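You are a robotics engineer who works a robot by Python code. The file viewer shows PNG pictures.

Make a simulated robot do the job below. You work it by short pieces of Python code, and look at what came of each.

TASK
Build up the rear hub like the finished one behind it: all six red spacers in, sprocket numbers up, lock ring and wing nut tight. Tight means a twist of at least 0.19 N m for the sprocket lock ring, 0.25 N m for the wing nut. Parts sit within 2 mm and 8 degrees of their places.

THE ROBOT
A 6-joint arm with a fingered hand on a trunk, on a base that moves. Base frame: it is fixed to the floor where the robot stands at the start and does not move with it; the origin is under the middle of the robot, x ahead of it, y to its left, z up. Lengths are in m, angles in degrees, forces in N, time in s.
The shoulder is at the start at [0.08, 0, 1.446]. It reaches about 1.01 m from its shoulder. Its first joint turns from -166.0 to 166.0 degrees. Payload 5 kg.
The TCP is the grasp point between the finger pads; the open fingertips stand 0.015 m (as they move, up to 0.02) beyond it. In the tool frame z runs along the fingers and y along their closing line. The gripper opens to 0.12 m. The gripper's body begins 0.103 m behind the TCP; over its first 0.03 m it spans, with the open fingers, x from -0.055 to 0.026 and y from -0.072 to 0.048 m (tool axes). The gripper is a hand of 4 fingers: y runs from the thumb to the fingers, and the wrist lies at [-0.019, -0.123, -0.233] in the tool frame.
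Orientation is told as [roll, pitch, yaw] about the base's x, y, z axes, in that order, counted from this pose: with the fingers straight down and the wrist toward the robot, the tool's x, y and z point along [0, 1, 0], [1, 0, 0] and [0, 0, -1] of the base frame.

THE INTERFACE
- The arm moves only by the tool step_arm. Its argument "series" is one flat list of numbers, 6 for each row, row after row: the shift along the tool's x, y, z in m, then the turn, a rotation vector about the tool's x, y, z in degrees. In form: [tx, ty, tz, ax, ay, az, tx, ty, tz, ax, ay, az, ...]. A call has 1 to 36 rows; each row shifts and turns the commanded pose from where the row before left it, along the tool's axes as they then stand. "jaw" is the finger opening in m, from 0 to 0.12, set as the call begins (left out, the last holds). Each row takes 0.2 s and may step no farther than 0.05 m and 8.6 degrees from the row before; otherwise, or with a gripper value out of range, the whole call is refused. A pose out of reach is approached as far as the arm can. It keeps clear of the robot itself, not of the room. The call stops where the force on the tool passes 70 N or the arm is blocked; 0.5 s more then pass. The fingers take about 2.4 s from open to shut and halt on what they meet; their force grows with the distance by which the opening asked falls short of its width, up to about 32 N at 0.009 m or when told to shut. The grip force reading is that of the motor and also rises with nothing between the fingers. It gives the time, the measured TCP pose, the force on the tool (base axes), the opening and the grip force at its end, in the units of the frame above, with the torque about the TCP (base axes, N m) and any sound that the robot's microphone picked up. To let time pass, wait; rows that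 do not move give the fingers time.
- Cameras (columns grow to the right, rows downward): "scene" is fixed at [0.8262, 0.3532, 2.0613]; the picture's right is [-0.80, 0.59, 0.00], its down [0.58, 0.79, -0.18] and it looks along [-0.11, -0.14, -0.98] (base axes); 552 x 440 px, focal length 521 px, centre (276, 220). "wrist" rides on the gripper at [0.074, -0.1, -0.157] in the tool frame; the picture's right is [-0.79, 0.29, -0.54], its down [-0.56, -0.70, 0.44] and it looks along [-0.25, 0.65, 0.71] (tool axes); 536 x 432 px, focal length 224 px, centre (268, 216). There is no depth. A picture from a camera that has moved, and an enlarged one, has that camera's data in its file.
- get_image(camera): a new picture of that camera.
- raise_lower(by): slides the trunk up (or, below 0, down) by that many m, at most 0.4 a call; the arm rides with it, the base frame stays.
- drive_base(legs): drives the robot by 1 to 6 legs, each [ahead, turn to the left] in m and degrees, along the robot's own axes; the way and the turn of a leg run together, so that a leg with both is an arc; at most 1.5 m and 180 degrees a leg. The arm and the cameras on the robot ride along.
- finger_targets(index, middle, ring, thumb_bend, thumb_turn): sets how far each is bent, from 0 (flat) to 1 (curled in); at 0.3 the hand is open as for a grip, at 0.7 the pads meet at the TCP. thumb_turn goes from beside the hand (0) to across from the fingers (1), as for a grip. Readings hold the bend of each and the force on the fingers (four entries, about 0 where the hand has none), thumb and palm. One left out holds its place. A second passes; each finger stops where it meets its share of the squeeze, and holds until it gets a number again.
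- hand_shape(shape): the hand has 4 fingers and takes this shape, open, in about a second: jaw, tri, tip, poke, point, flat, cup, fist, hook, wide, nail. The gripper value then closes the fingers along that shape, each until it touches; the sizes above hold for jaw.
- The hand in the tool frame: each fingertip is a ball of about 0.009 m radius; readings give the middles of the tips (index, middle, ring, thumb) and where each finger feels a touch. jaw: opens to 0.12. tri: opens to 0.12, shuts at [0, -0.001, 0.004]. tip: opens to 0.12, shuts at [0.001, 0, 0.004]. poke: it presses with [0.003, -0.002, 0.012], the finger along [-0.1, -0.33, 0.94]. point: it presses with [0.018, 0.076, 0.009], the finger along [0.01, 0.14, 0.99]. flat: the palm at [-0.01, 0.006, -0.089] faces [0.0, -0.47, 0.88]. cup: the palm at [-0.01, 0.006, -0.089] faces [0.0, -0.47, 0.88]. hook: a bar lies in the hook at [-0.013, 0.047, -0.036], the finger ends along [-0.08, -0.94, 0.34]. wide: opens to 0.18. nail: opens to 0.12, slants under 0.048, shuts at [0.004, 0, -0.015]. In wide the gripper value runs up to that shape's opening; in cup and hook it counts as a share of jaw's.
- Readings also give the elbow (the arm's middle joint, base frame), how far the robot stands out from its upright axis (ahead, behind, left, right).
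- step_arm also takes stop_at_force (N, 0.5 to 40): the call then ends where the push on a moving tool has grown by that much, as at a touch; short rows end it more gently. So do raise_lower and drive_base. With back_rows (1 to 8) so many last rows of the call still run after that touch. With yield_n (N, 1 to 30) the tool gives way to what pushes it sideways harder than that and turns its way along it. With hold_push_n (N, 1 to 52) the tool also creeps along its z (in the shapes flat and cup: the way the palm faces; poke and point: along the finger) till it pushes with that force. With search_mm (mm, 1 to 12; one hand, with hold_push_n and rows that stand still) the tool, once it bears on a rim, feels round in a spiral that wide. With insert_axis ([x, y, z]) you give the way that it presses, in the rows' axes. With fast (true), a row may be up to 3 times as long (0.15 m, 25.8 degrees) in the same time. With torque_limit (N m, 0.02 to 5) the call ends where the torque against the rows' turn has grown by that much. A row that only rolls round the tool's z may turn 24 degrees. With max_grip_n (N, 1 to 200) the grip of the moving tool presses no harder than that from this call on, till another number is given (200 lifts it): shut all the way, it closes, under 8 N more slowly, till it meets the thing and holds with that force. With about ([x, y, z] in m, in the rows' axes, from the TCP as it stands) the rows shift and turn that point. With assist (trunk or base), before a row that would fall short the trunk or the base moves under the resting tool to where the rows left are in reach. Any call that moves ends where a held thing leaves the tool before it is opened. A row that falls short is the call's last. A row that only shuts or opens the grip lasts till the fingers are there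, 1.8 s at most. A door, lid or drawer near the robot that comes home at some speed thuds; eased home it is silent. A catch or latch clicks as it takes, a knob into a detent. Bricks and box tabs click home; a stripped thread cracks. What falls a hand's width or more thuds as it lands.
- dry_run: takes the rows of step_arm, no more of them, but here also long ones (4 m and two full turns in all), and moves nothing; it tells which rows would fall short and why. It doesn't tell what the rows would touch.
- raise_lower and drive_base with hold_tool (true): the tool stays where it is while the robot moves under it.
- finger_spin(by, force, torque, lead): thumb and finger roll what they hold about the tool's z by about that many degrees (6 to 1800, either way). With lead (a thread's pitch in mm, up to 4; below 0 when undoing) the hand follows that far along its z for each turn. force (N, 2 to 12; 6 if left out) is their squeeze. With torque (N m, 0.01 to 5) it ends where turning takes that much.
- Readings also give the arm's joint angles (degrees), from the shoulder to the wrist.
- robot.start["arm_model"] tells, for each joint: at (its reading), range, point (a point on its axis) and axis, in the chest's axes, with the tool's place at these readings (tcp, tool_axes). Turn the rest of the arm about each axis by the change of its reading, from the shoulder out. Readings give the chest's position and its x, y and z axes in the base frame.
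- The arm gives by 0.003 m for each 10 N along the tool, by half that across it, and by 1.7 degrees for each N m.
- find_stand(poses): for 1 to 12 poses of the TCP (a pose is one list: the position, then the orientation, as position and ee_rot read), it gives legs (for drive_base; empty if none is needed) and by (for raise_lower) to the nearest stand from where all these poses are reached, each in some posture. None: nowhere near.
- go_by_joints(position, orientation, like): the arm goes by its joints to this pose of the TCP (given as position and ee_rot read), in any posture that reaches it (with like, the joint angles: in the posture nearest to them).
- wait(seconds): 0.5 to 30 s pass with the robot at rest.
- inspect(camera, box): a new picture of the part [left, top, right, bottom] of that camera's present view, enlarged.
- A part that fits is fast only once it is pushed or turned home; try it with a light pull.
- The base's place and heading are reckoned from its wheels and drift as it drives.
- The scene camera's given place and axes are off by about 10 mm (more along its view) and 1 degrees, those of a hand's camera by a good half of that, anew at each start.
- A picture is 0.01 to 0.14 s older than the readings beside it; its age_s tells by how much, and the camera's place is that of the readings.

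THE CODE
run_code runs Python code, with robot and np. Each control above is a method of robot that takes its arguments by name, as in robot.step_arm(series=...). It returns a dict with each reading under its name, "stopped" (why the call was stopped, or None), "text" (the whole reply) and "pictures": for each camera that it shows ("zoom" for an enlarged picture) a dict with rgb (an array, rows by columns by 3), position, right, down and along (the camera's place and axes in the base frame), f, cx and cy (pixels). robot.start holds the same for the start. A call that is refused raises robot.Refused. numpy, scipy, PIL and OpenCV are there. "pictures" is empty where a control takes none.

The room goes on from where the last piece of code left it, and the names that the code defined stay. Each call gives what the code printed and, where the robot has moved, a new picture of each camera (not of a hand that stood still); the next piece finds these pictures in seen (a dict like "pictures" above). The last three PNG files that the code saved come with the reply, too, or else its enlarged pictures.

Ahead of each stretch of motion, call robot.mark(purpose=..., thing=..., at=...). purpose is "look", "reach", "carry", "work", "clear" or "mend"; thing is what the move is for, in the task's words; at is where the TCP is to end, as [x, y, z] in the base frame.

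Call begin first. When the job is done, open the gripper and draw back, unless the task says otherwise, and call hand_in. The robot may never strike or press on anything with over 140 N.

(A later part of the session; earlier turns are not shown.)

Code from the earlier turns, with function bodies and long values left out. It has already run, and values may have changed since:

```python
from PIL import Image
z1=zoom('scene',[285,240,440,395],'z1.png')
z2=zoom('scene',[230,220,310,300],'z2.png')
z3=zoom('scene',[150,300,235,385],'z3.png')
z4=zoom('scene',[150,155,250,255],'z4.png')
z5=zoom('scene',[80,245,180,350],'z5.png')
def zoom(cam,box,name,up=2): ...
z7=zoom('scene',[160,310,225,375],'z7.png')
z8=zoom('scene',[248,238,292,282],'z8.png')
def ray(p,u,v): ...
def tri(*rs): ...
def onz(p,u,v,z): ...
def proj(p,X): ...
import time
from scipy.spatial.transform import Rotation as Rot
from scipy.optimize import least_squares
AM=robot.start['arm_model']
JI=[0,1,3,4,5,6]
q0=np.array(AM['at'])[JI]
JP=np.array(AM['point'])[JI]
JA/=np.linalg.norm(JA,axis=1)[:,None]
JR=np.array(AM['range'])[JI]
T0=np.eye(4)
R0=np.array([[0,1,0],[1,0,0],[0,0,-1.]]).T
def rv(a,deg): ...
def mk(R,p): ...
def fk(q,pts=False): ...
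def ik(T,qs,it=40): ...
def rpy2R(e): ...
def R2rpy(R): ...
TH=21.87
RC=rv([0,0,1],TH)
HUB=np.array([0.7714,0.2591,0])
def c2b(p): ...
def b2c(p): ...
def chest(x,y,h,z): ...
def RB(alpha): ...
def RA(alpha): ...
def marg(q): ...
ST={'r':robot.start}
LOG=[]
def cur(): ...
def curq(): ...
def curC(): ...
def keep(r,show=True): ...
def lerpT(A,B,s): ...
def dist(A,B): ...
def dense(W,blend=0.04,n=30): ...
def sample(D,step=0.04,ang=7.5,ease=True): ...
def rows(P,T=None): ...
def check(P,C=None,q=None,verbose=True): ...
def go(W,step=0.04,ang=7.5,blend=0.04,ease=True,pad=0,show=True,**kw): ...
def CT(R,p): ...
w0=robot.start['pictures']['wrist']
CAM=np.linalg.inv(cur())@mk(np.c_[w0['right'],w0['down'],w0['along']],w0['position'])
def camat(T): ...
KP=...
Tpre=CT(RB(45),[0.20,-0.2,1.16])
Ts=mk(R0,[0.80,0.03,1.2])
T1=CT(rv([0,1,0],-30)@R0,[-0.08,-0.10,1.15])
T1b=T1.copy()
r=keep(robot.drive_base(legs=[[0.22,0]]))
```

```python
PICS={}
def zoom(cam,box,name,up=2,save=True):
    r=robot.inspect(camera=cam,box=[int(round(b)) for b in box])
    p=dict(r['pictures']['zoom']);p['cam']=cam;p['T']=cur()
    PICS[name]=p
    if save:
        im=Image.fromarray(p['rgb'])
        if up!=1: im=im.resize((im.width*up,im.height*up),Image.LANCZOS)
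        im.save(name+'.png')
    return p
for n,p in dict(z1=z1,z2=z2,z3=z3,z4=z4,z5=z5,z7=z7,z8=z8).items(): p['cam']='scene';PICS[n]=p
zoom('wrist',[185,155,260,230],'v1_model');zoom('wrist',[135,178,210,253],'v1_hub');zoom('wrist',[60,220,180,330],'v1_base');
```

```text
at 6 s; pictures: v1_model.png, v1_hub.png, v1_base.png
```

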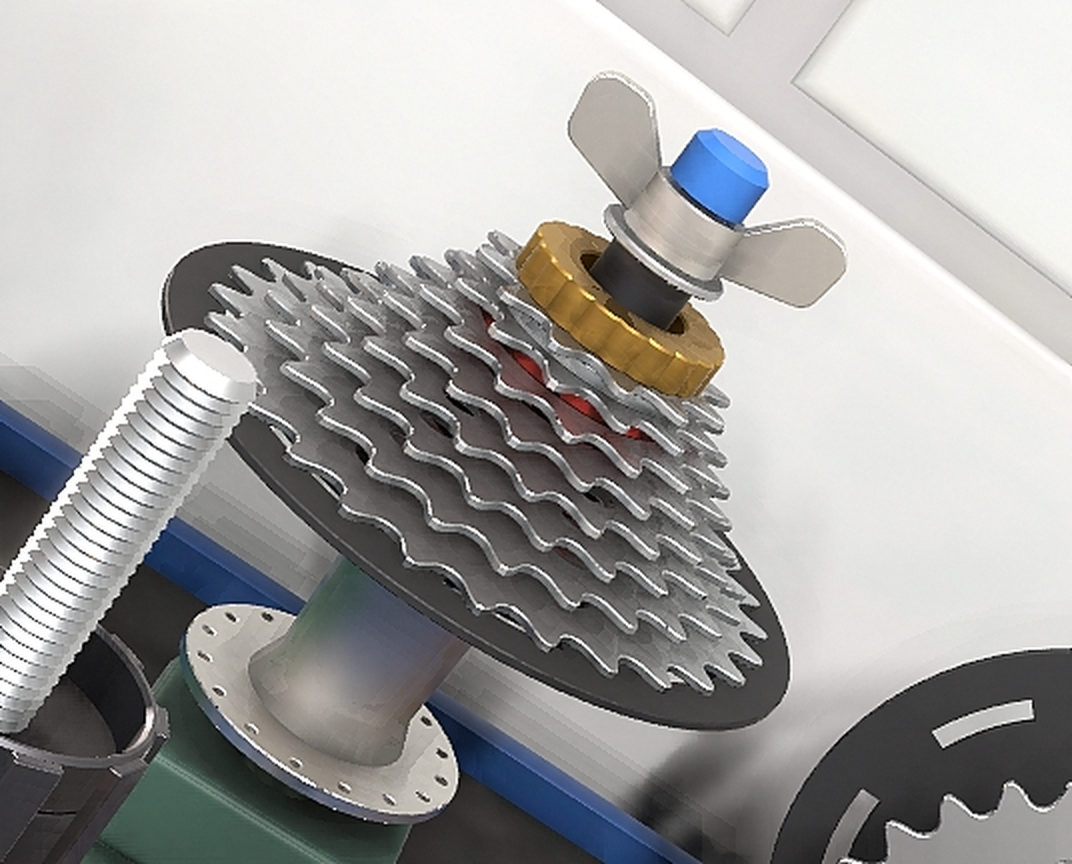

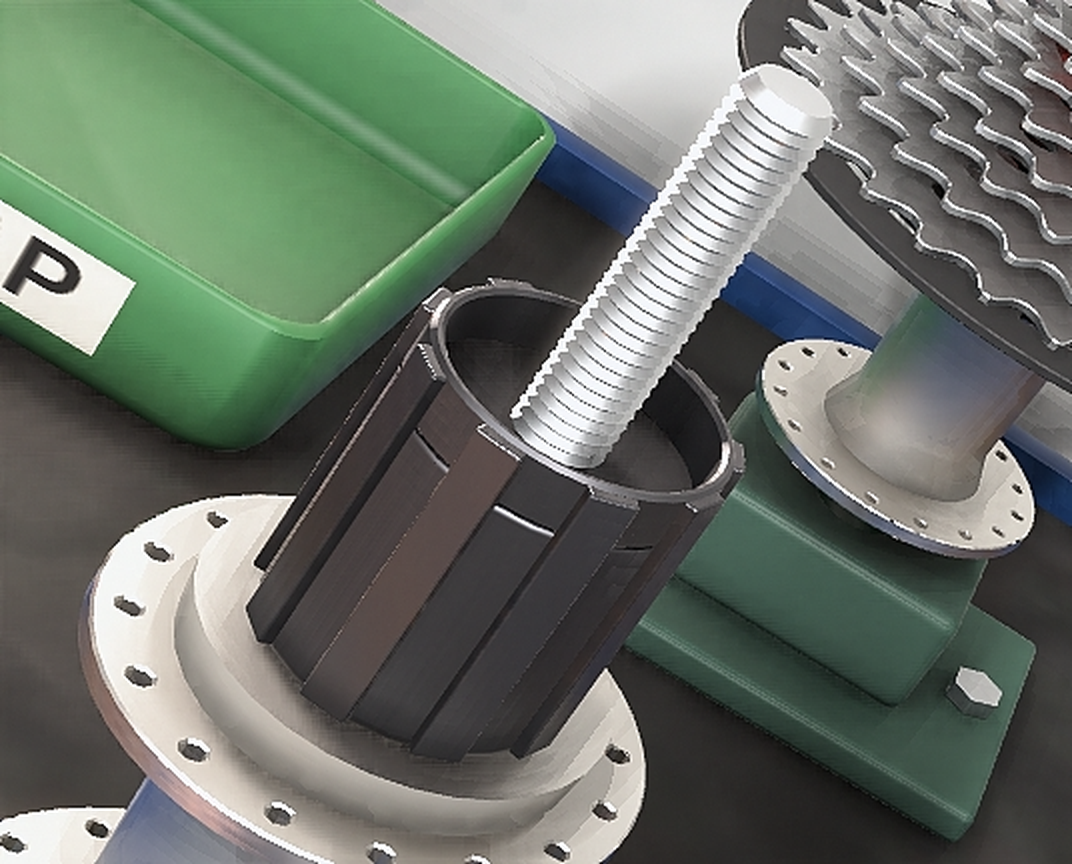

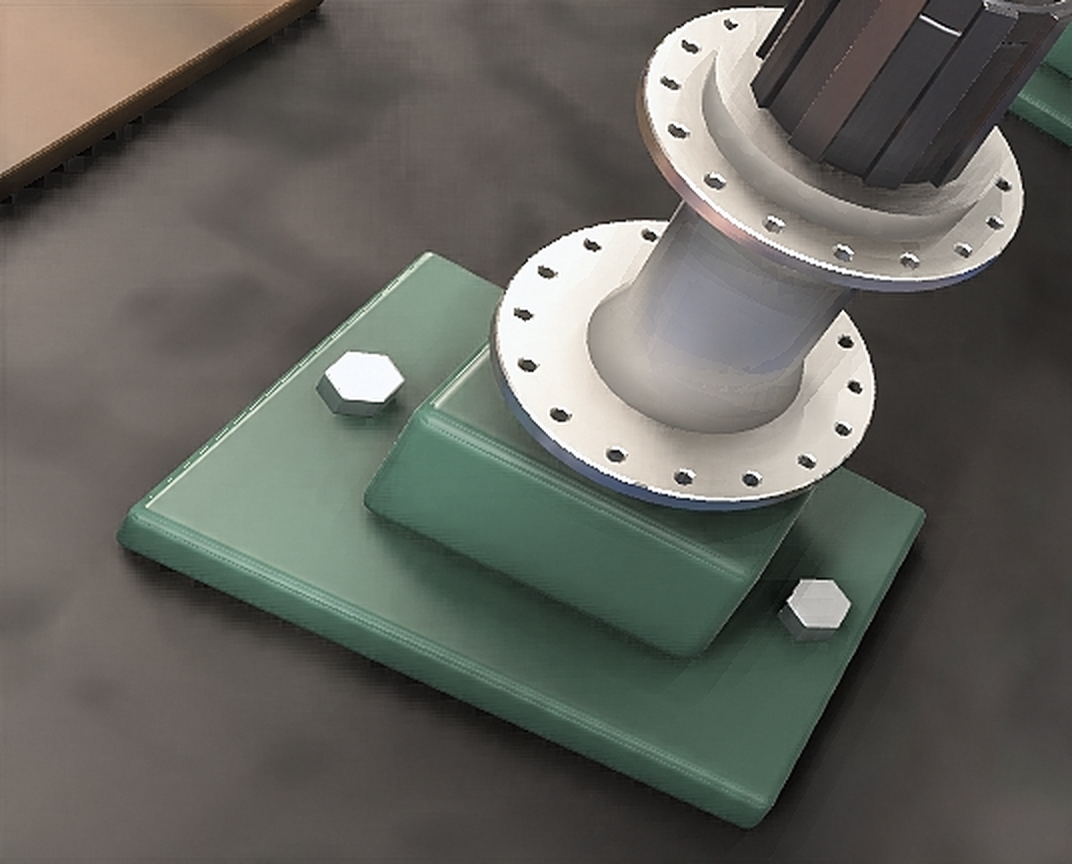

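```python
import cv2
def hires(cam,box,name,K=6):
    W,H,f,cx,cy=(552,440,520.9,276,220) if cam=='scene' else (536,432,224.,268,216)
    x0,y0,x1,y1=[int(round(b)) for b in box];x0=max(0,x0);y0=max(0,y0);x1=min(W,x1);y1=min(H,y1)
    out=np.zeros(((y1-y0)*K,(x1-x0)*K,3),np.uint8);tw,th=(W//K-3,H//K-3)
    for ty in range(y0,y1,th):
        for tx in range(x0,x1,tw):
            bx=max(0,min(tx-1,W-W//K));by=max(0,min(ty-1,H-H//K))
            p=robot.inspect(camera=cam,box=[bx,by,bx+W//K,by+H//K])['pictures']['zoom']
            xe=min(tx+tw,x1);ye=min(ty+th,y1)
            U,V=np.meshgrid(np.arange((tx-x0)*K,(xe-x0)*K)+.5,np.arange((ty-y0)*K,(ye-y0)*K)+.5)
            mx=((U/K+x0-cx)/f*p['f']+p['cx']-.5).astype(np.float32);my=((V/K+y0-cy)/f*p['f']+p['cy']-.5).astype(np.float32)
            out[(ty-y0)*K:(ye-y0)*K,(tx-x0)*K:(xe-x0)*K]=cv2.remap(p['rgb'],mx,my,cv2.INTER_CUBIC,borderMode=cv2.BORDER_REPLICATE)
    q=dict(rgb=out,position=p['position'],right=p['right'],down=p['down'],along=p['along'],f=f*K,cx=(cx-x0)*K,cy=(cy-y0)*K,cam=cam,T=cur(),tips=np.array(ST['r']['fingertips']))
    PICS[name]=q;return q
t=time.time()
hires('wrist',[0,140,320,432],'V1');print(time.time()-t)
hires('scene',[70,150,440,400],'S1');print(time.time()-t)
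Image.fromarray(PICS['V1']['rgb']).save('V1.png')
```

```text
9.73950719833374
18.4902126789093
at 6 s; pictures: V1.png
```

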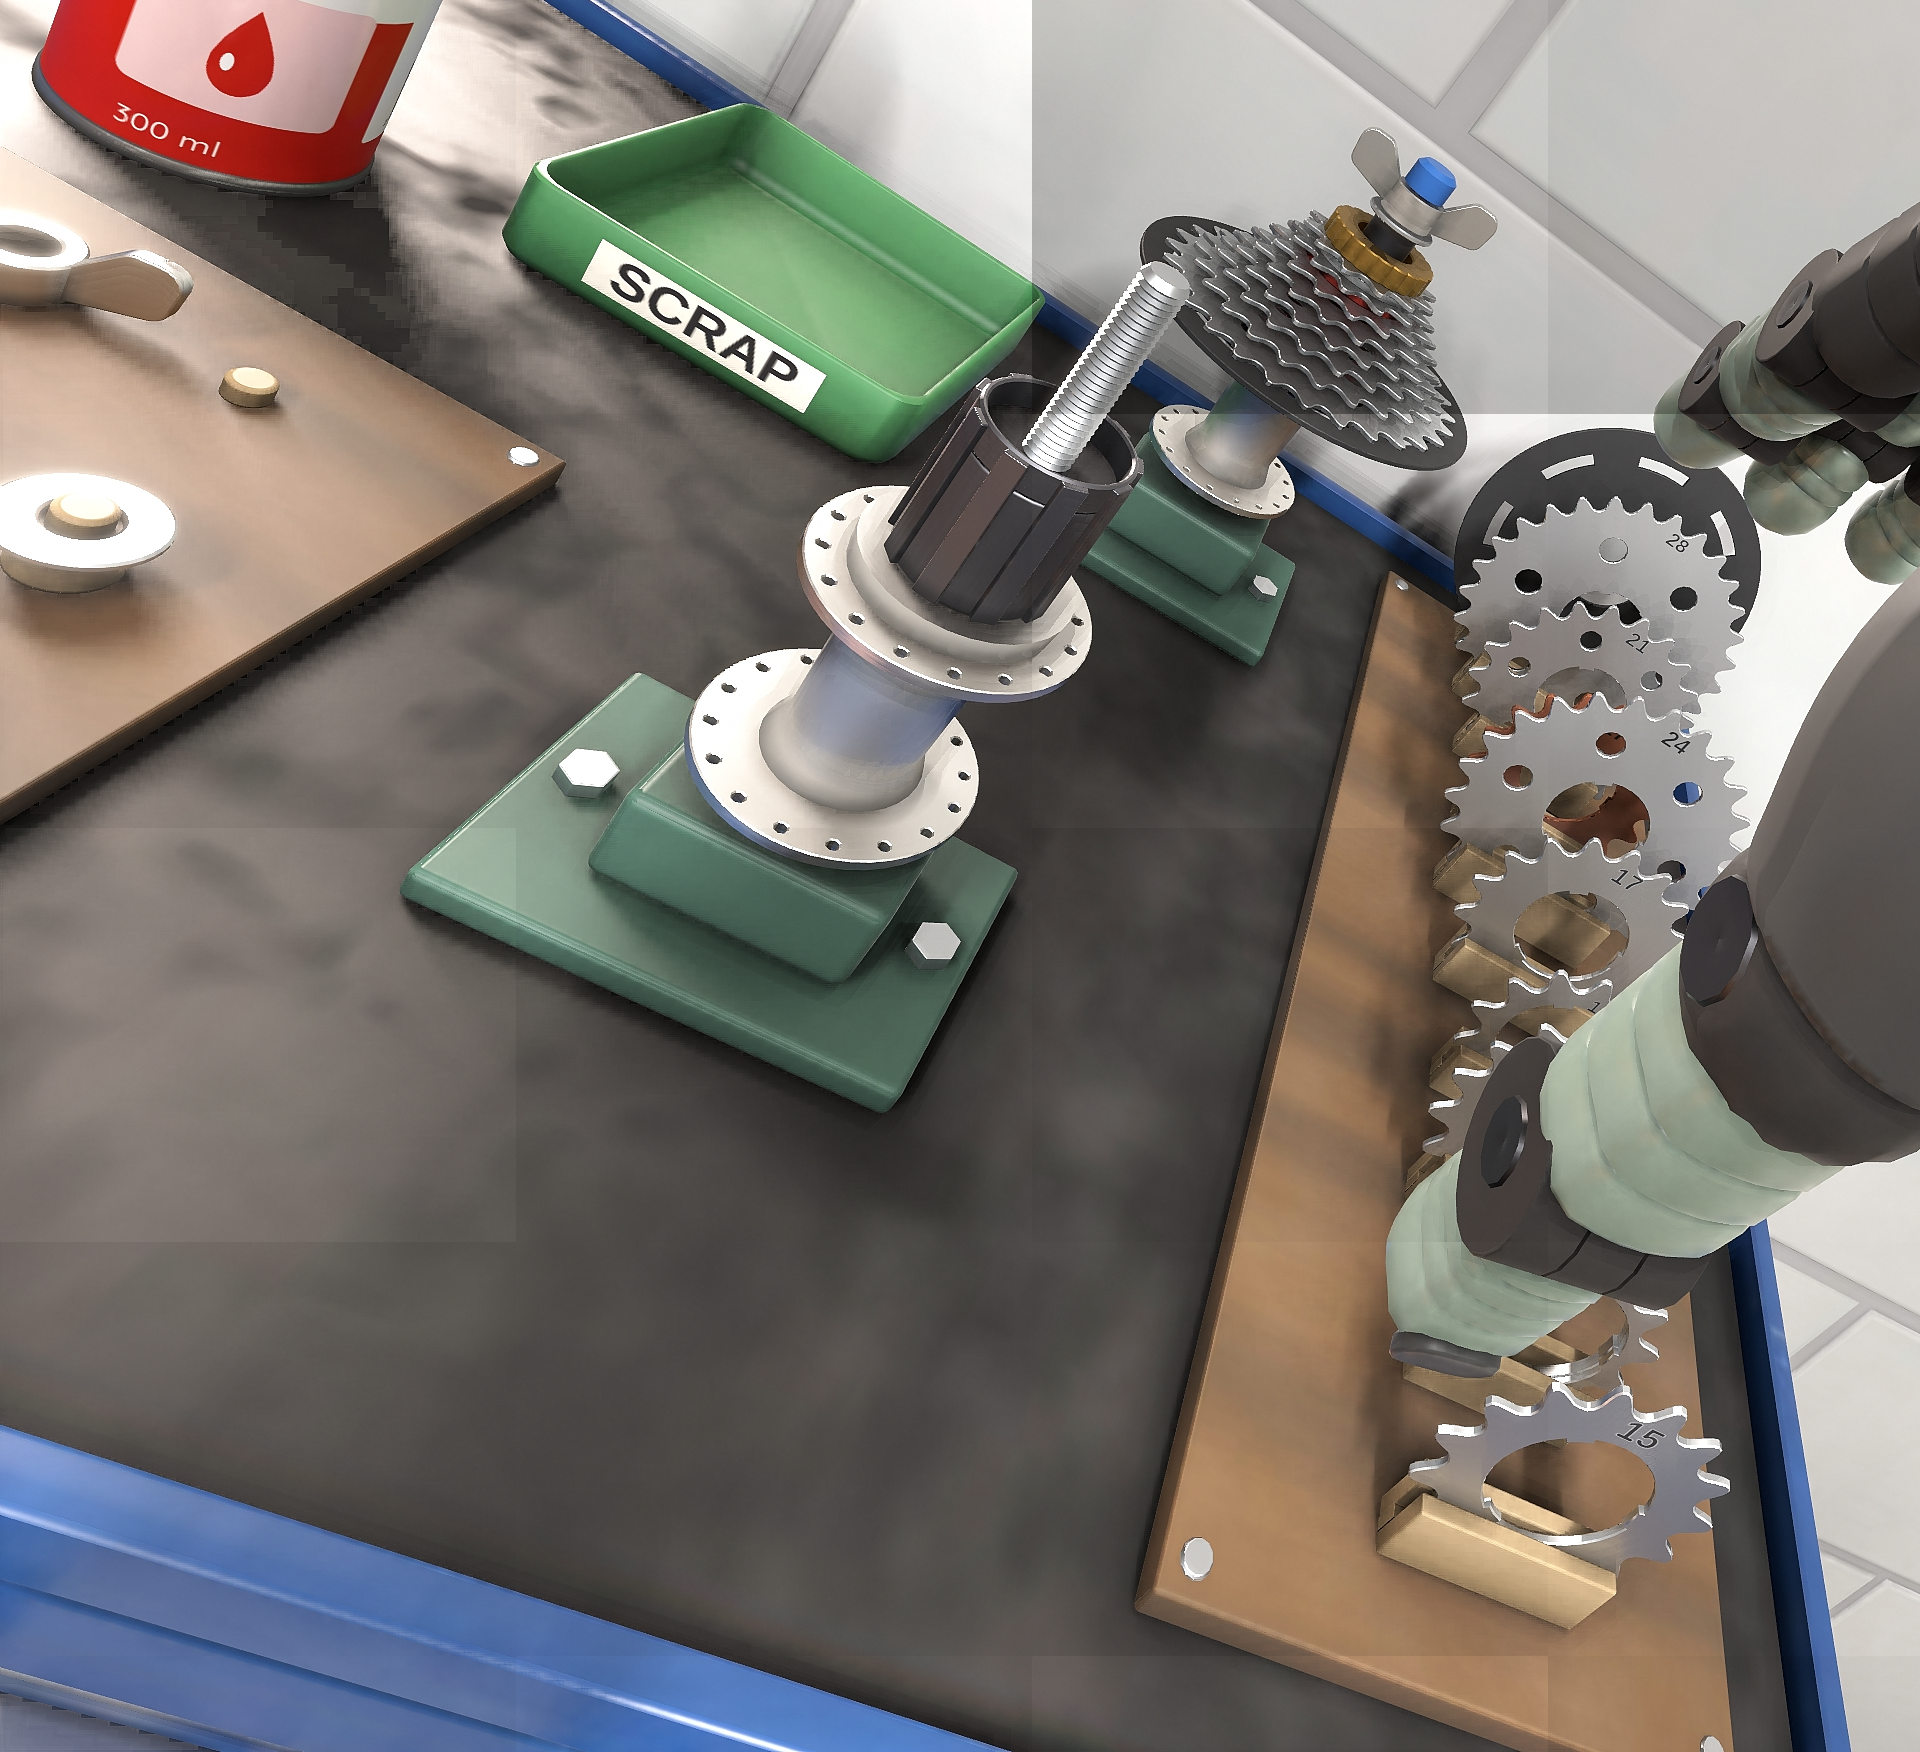

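```python
Tpre=CT(RB(45),[0.19,-0.2,1.15])
Tm=lerpT(cur(),Tpre,0.4);Tm[:3,3]=c2b([-0.02,-0.14,1.165])
print({k:proj(camat(Tm),c2b(v)).round(0).tolist() for k,v in KP.items()})
robot.mark(purpose='reach',thing='spoke guard disc',at=[float(x) for x in Tpre[:3,3]])
go(Tm)
r=keep(robot.finger_targets(index=0.2,middle=0.1,ring=0.1,thumb_bend=0.2))
print(r['bend'],r['fingertips'])
hires('wrist',[0,130,400,432],'V2')
Image.fromarray(PICS['V2']['rgb']).save('V2.png')
```

```text
{'hub': [71.0, 384.0], 'model': [128.0, 222.0], 'r0': [301.0, 414.0], 'r9': [216.0, 229.0], 'sp1': [-367.0, 781.0], 'sl': [-917.0, 656.0]}
t 7.3 pos [0.8061, 0.1206, 1.1665] cart [-0.0194 -0.1415  1.1665] rot [24.9, -26.4, -19.3] F [1.1, -0.8, 0.3] T [0.0, 0.01, 0.0] w 0.1196 ff [0.1, 0.1, 0.0, 0.1, 0.0, 0.1]  
t 8.6 pos [0.8057, 0.1207, 1.1666] cart [-0.0197 -0.1412  1.1666] rot [24.7, -26.6, -19.1] F [-0.9, 0.8, 0.2] T [0.0, 0.02, 0.0] w 0.147 ff [0.0, 0.0, 0.0, 0.0, 0.0, 0.0]  
[0.22, 0.12, 0.1, 0.17, 1.0] [[0.009, 0.0816, -0.0022], [-0.0139, 0.1069, -0.0067], [-0.0404, 0.1033, -0.0163], [-0.0009, -0.0798, -0.002]]
at 9 s; pictures: scene, wrist
```

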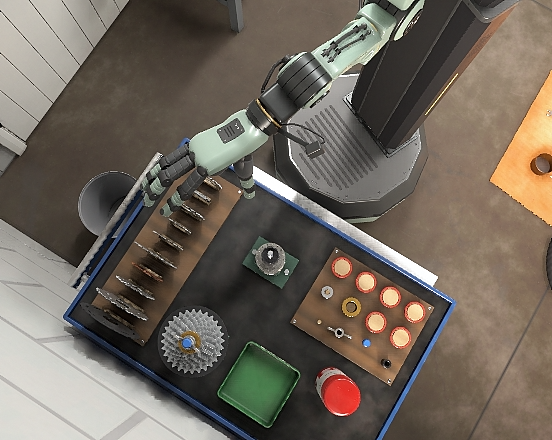

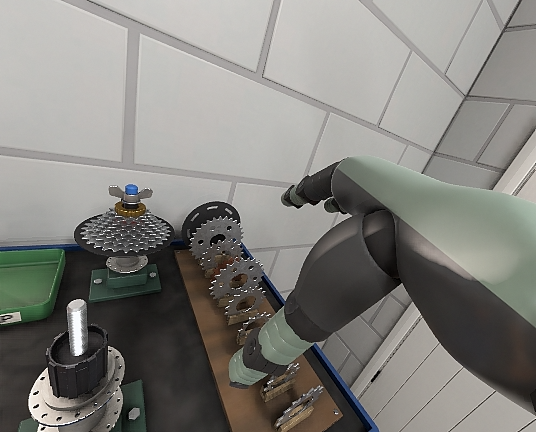

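```python
def show(name,box=None,out=None,s=1):
    im=Image.fromarray(PICS[name]['rgb'])
    if box: im=im.crop(box)
    if s!=1: im=im.resize((int(im.width*s),int(im.height*s)),Image.LANCZOS)
    im.save((out or name)+'.png')
show('V2',(0,200,2100,1812),'a',0.75)
show('S1',None,'b',0.7)
```

```text
at 9 s; pictures: a.png, b.png
```

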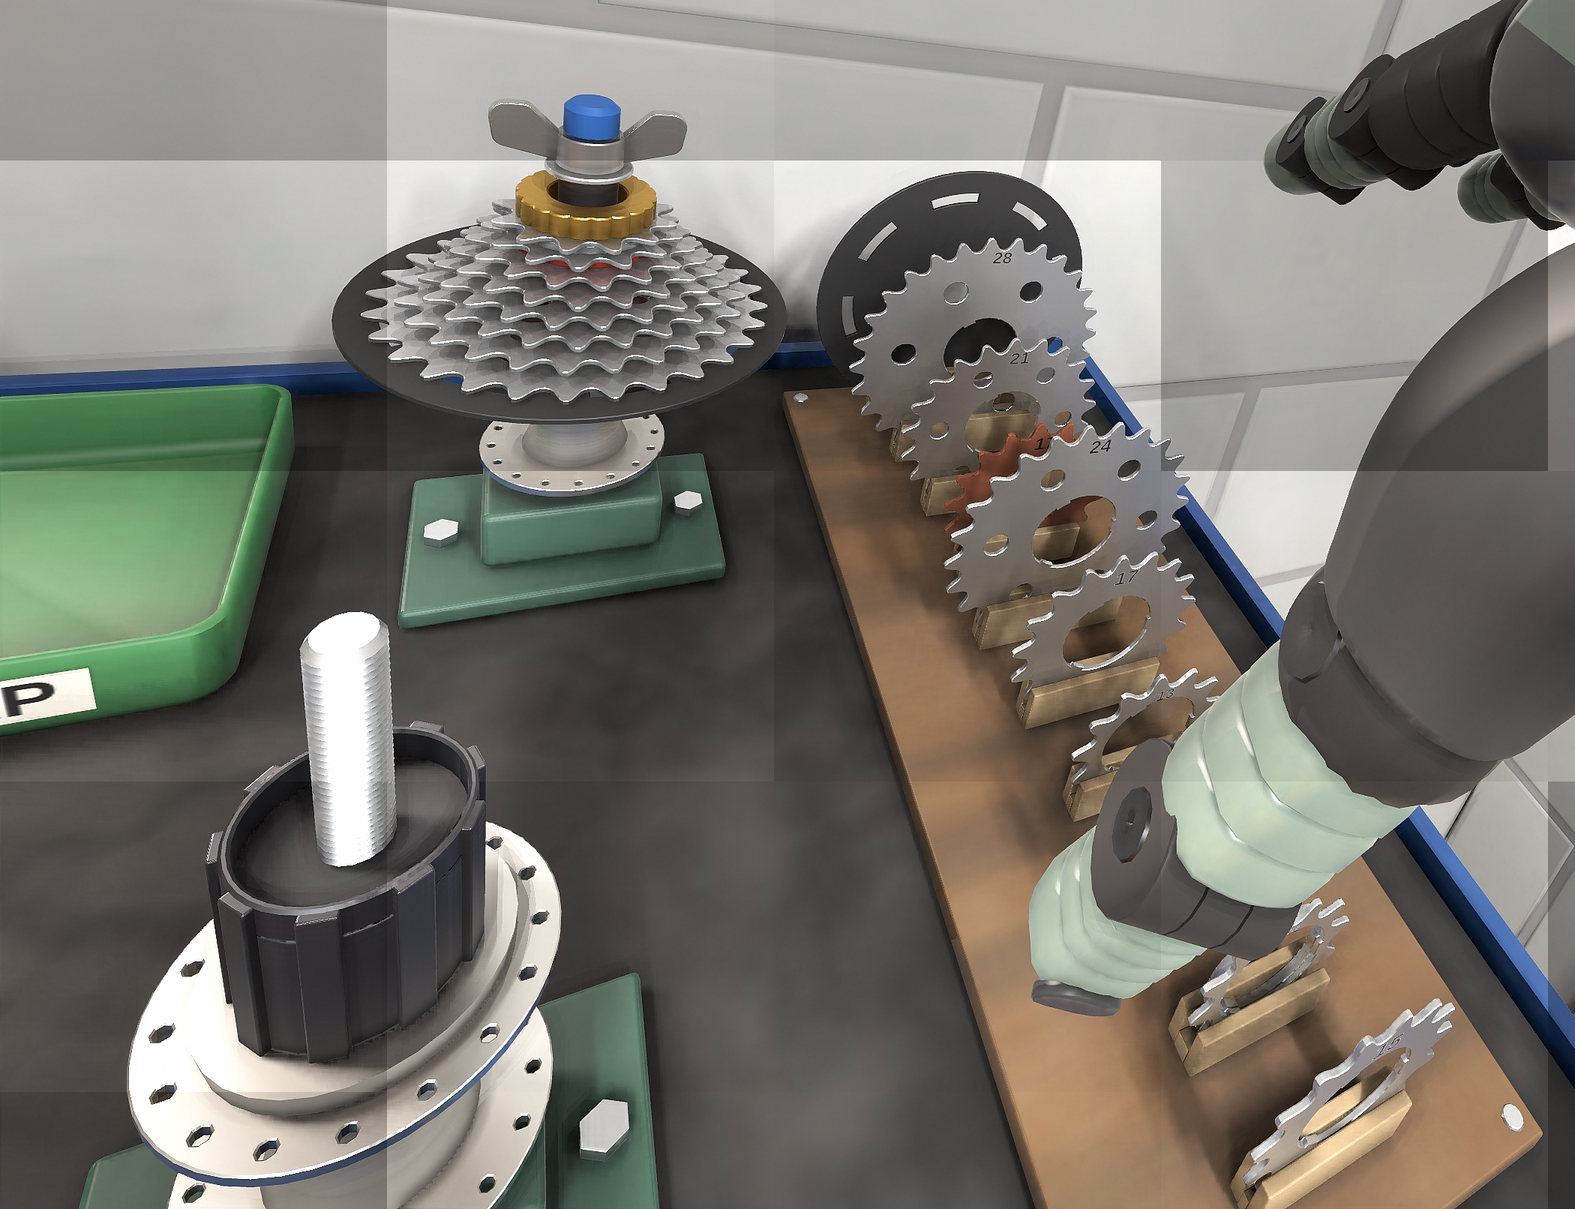

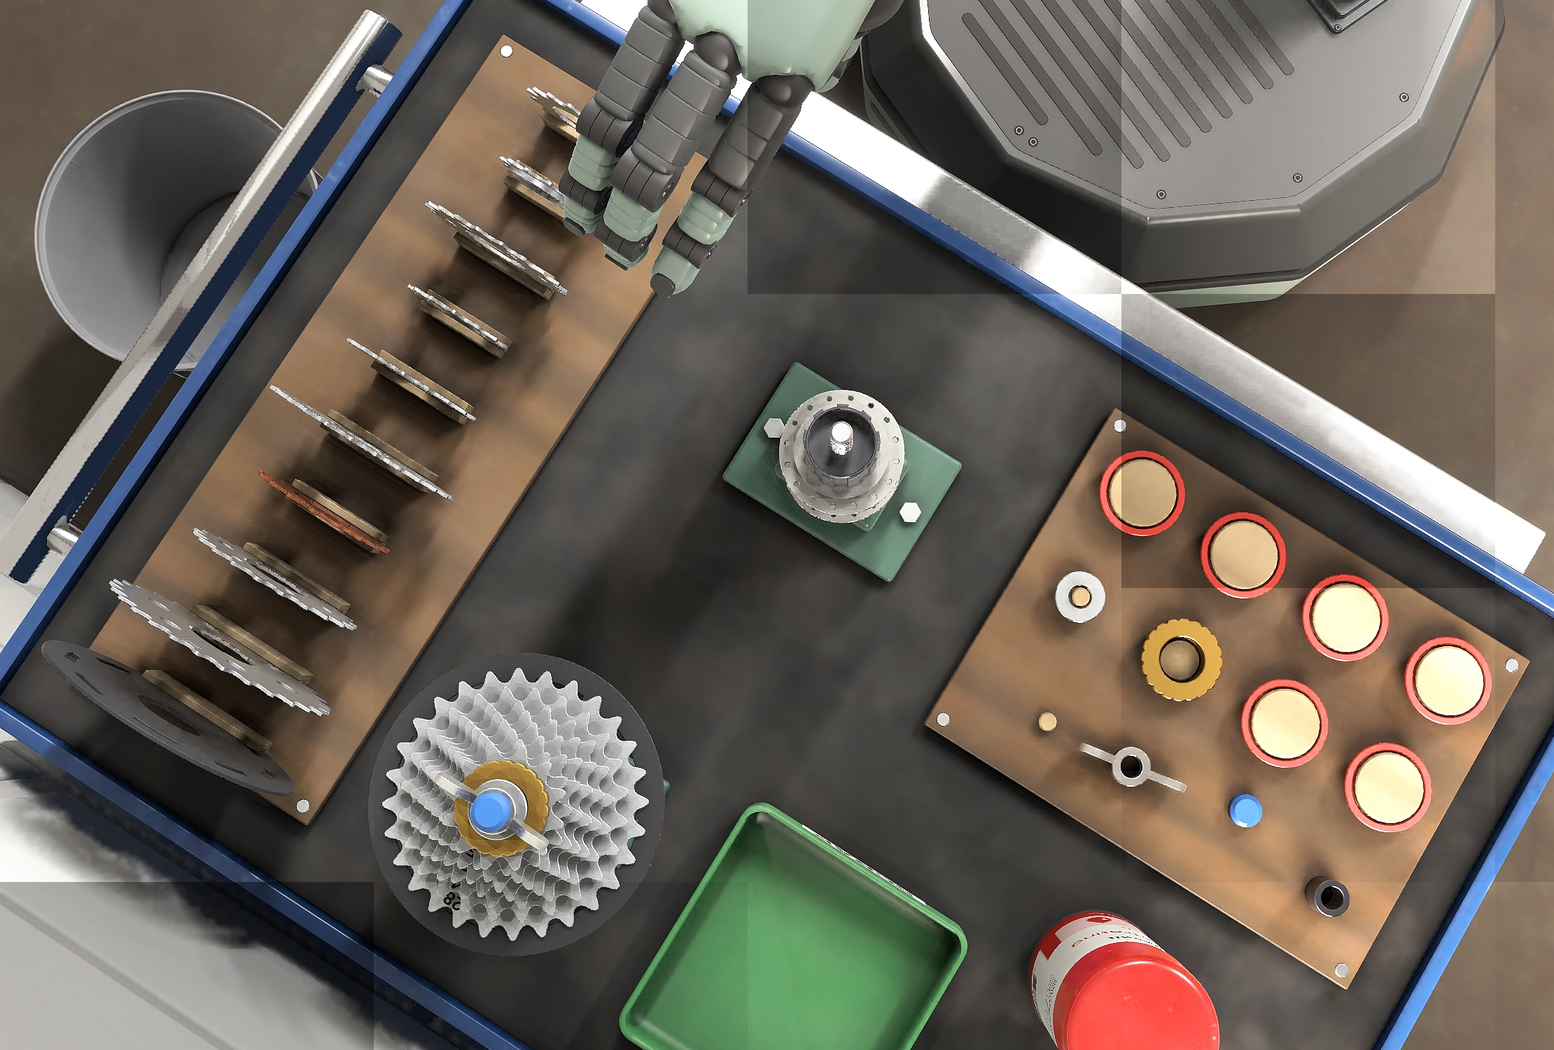

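```python
Tpre=CT(RB(45),[0.17,-0.2,1.15])
go(Tpre)
hires('wrist',[0,130,536,432],'V3')
show('V3',None,'a',0.5)
```

```text
t 11.0 pos [1.0012, 0.1385, 1.1524] cart [ 0.1683 -0.1975  1.1524] rot [45.3, -0.3, -68.3] F [0.1, 0.5, 1.1] T [0.0, 0.0, 0.02] w 0.147 ff [0.0, 0.0, 0.0, 0.0, 0.1, 0.0]
at 11 s; pictures: scene, wrist, a.png
```

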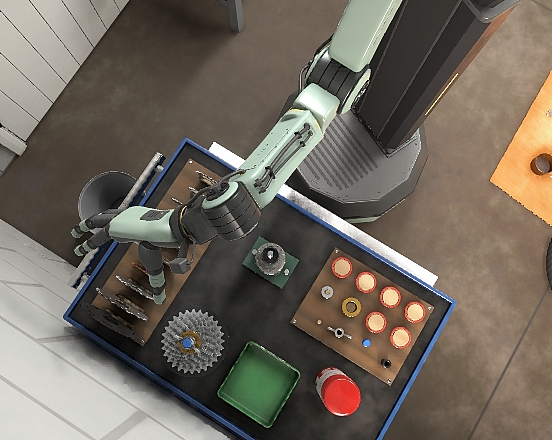

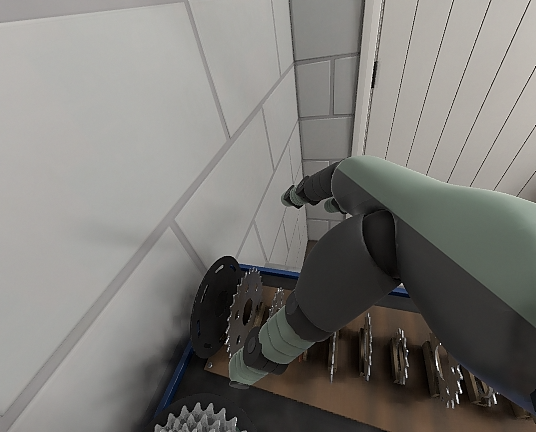

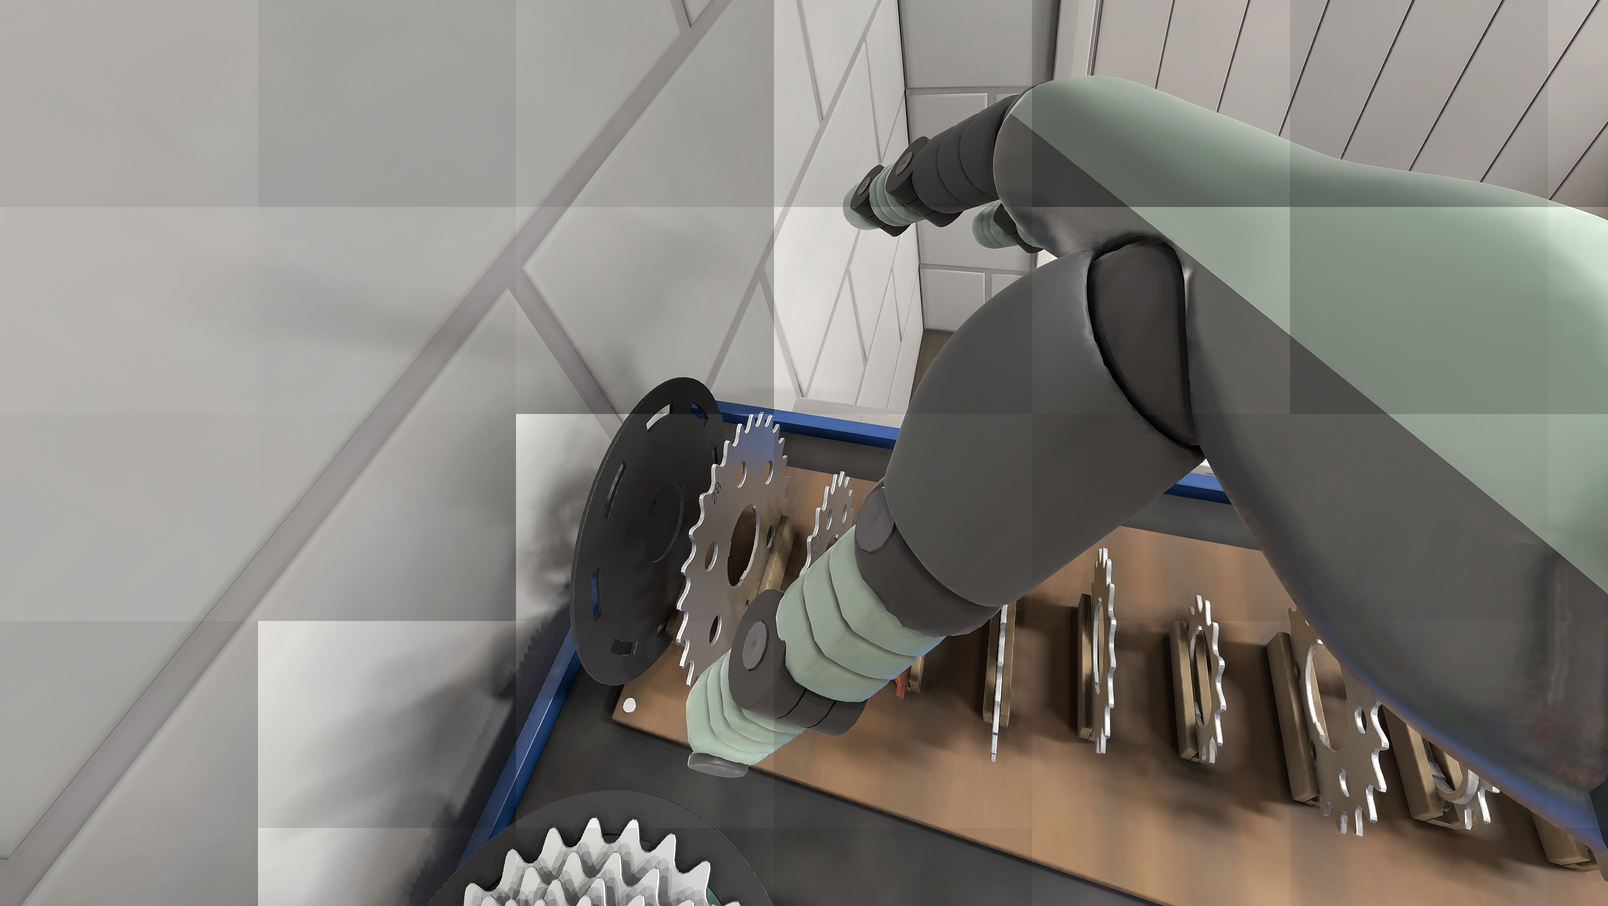

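```python
from PIL import ImageDraw
from scipy import ndimage as ndi
print(PICS['V3']['position'],(cur()@CAM)[:3,3],PICS['V2']['position'],(PICS['V2']['T']@CAM)[:3,3])
OBS={}
def blob(name,u,v,r=25,dark=False,frac=0.5):
    g=PICS[name]['rgb'].astype(float).min(axis=2) if not dark else 255-PICS[name]['rgb'].astype(float).max(axis=2)
    u=int(u);v=int(v);x0=max(0,u-r);y0=max(0,v-r);c=ndi.gaussian_filter(g[y0:v+r,x0:u+r],0.7)
    hi=np.median(c[v-y0-2:v-y0+3,u-x0-2:u-x0+3]);lo=np.median(np.r_[c[0],c[-1],c[:,0],c[:,-1]])
    L,n=ndi.label(c>lo+(hi-lo)*frac);l=L[v-y0,u-x0]
    if l==0: return (u,v)
    m=ndi.binary_fill_holes(L==l);ys,xs=np.nonzero(m)
    return (xs.mean()+x0+.5,ys.mean()+y0+.5)
def montage(items,out,r=36,s=3,cols=6):
    n=len(items);W=2*r*s;im=Image.new('RGB',(W*min(cols,n),W*((n+cols-1)//cols)));d=ImageDraw.Draw(im)
    for i,(nm,lab,(u,v)) in enumerate(items):
        x0=int(u)-r;y0=int(v)-r
        c=Image.fromarray(PICS[nm]['rgb']).crop((x0,y0,x0+2*r,y0+2*r)).resize((W,W),Image.BICUBIC)
        X,Y=(i%cols)*W,(i//cols)*W;im.paste(c,(X,Y));a,b=X+(u-x0)*s,Y+(v-y0)*s
        d.line([a-7,b,a+7,b],fill=(255,0,0));d.line([a,b-7,a,b+7],fill=(255,0,0));d.text((X+2,Y+2),nm+' '+lab,fill=(0,255,255))
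    im.save(out+'.png')
g={'S1':{k:(u/.7,v/.7) for k,(u,v) in dict(rnr=(506,51),rfl=(302,806),hL=(909,512),b1=(1119,426),b2=(1511,665),b3=(1341,970),b4=(943,719),axle=(841,432),cap=(490,810),peg=(1047,721),wpeg=(1081,597)).items()},
'z4':dict(rnl=(449,162)),'z8':dict(hR=(119.5,139)),
'V1':dict(rnl=(1197,1557),rfl=(1401,584),hL=(586,766),hR=(936,941),b4=(523,456),mR=(1264,585),axle=(1165,276),cap=(1435,167),peg=(252,380),wpeg=(85,509)),
'V2':{k:(u/.75,v/.75+200) for k,(u,v) in dict(rfl=(800,397),rnr=(1513,1117),hR=(604,1126),mL=(441,530),mR=(688,499),axle=(346,633),cap=(592,102)).items()},
'V3':dict(rfl=(1258,1408))}
it=[]
for nm in g:
    for k,(u,v) in g[nm].items():
        uv=(u,v) if k in('axle','cap','wpeg') or nm=='z8' else blob(nm,u,v,r=45 if k in('hL','hR','mL','peg') and nm[0]=='V' else 26,frac=0.75 if k in('hL','hR','mL','mR','peg') else 0.55)
        OBS[nm,k]=uv;it.append((nm,k,uv))
montage(it,'a',r=44,s=2,cols=8)
```

```text
[0.9112 0.2084 1.3154] [0.9092 0.209  1.3149] [0.6493 0.1778 1.2774] [0.6495 0.1766 1.2776]
at 11 s; pictures: a.png
```

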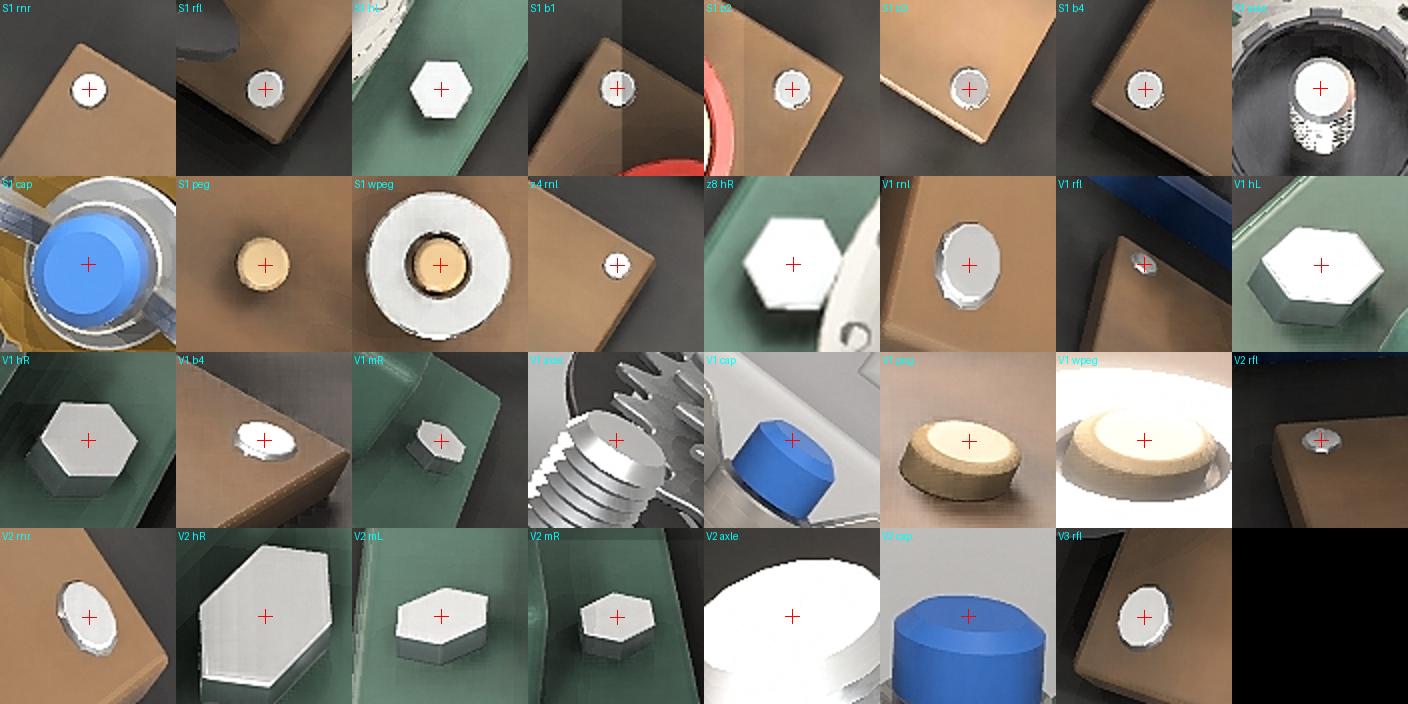

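```python
r=robot.inspect(camera='wrist',box=[0,0,100,100]);print([k for k in r]);print(r['text'])
r=robot.get_image(camera='wrist');print([k for k in r]);print(r['text'])
def adj(nm,k,du,dv): u,v=OBS[nm,k];OBS[nm,k]=(u+du,v+dv)
adj('S1','cap',-2,4);adj('V1','axle',3,-1);adj('V1','cap',1.5,-1);adj('V2','cap',0,-2);adj('V2','axle',4,-5)
for nm,k,uv in [('V1','h28a',(1613,550)),('V1','h28b',(1528,580)),('V1','h28c',(1683,598)),('V1','h24a',(1611,744)),('V1','h24b',(1518,776)),('V1','h24c',(1687,793))]: OBS[nm,k]=uv
for k,(u,v) in dict(h28a=(956,292),h28b=(903,354),h28c=(1031,291),h24a=(1053,479),h24b=(995,545),h24c=(1129,469)).items(): OBS['V2',k]=(u/.75,v/.75+200)
for k,(u,v) in dict(h28a=(711,556),h28b=(714,629),h28c=(741,474)).items(): OBS['V3',k]=(u*2,v*2)
montage([(nm,k,uv) for (nm,k),uv in OBS.items() if k[:2]=='h2'],'a',r=32,s=3,cols=6)
CAL=dict(w=np.zeros(6),s=np.zeros(6))
def cor(p,x=None):
    if isinstance(p,str): p=PICS[p]
    if x is None: x=CAL['w' if p['cam']=='wrist' else 's']
    R=np.c_[p['right'],p['down'],p['along']];U,_,Vt=np.linalg.svd(R);R=U@Vt
    R2=R@Rot.from_rotvec(x[3:6]).as_matrix()
    q=dict(p);q.update(position=p['position']+R@x[:3],right=R2[:,0],down=R2[:,1],along=R2[:,2]);return q
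def projN(p,X):
    d=np.atleast_2d(X)-p['position'];z=d@p['along']
    return np.c_[p['cx']+p['f']*(d@p['right'])/z,p['cy']+p['f']*(d@p['down'])/z]
def BA(verbose=True):
    keys=sorted({k for _,k in OBS if sum(1 for _,k2 in OBS if k2==k)>1})
    X0=np.array([tri(*[ray(cor(nm),*uv) for (nm,k2),uv in OBS.items() if k2==k])[0] for k in keys])
    views=sorted({nm for nm,_ in OBS if PICS[nm]['cam']=='wrist'})
    def f(x,det=False):
        w,s=x[:6],x[6:12];V=x[12:12+6*len(views)].reshape(-1,6);X=x[12+6*len(views):].reshape(-1,3)
        cams={nm:cor(nm,w+V[views.index(nm)] if nm in views else s) for nm in {n for n,_ in OBS}}
        res=[];lab=[]
        for (nm,k),uv in OBS.items():
            if k in keys: res.append(projN(cams[nm],X[keys.index(k)])[0]-uv);lab.append((nm,k))
        if det: return lab,np.array(res)
        return np.r_[np.ravel(res)/1.2,w[:3]/0.004,w[3:]/0.008,s[:3]/0.012,s[3:]/0.018,(V[:,:3]/0.0002).ravel(),(V[:,3:]/0.0007).ravel()]
    o=least_squares(f,np.r_[CAL['w'],CAL['s'],np.zeros(6*len(views)),X0.ravel()],x_scale=0.001,loss='soft_l1',f_scale=2)
    CAL['w'],CAL['s']=o.x[:6],o.x[6:12];sd=np.sqrt(np.diag(np.linalg.inv(o.jac.T@o.jac)))
    LM=dict(zip(keys,o.x[12+6*len(views):].reshape(-1,3)));lab,res=f(o.x,True)
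    print('w',CAL['w'],'+-',sd[:6]);print('s',CAL['s'],'+-',sd[6:12]);print('rms',np.sqrt((res**2).mean()),[(l,e.round(1).tolist()) for l,e in zip(lab,res) if np.abs(e).max()>2.5])
    if verbose:
        for i,k in enumerate(keys): print(k,b2c(LM[k]),sd[12+6*len(views)+3*i:][:3])
    return LM
LM=BA()
```

```text
['stopped', 'text', '4.32 times; it has an f, cx and cy of its own', 'pictures']
4.32 times; it has an f, cx and cy of its own
['stopped', 'text', 'taken', 'pictures']
taken
w [-0.0031 -0.0001 -0.0013  0.0019 -0.0005 -0.0048] +- [0.0022 0.0021 0.0033 0.0027 0.0032 0.0049]
s [-0.0108 -0.0105  0.0033 -0.0058  0.0053 -0.0232] +- [0.0052 0.0067 0.0049 0.0058 0.0046 0.0043]
rms 0.5928184733291366 []
axle [-0.0023 -0.0052  1.1373] [0.0028 0.0018 0.0034]
b4 [0.0733 0.1039 0.9677] [0.003  0.0023 0.0039]
cap [ 0.2076 -0.0401  1.1398] [0.0033 0.0017 0.0034]
h24a [ 0.1147 -0.1859  1.0437] [0.0035 0.0009 0.0038]
h24b [ 0.1135 -0.1689  1.0166] [0.0034 0.001  0.0039]
h24c [ 0.1154 -0.2179  1.0435] [0.0035 0.0009 0.0038]
h28a [ 0.2271 -0.1809  1.0561] [0.003  0.0011 0.0035]
h28b [ 0.2278 -0.1631  1.0244] [0.003  0.0011 0.0036]
h28c [ 0.2279 -0.2169  1.0559] [0.003  0.001  0.0035]
hL [-0.003   0.0355  0.9704] [0.0027 0.002  0.0038]
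hR [-0.0012 -0.0443  0.97  ] [0.0026 0.0016 0.0037]
mR [ 0.2087 -0.08    0.9707] [0.004  0.0016 0.0042]
peg [0.0465 0.1473 0.9724] [0.003  0.0025 0.0039]
rfl [ 0.2774 -0.1353  0.9672] [0.0032 0.0013 0.0038]
rnl [-0.0924 -0.1433  0.9659] [0.0025 0.0014 0.0038]
rnr [-0.0894 -0.2685  0.9651] [0.0025 0.0013 0.004 ]
wpeg [-0.0129  0.1282  0.9811] [0.0029 0.0025 0.0039]
at 11 s; pictures: a.png
```

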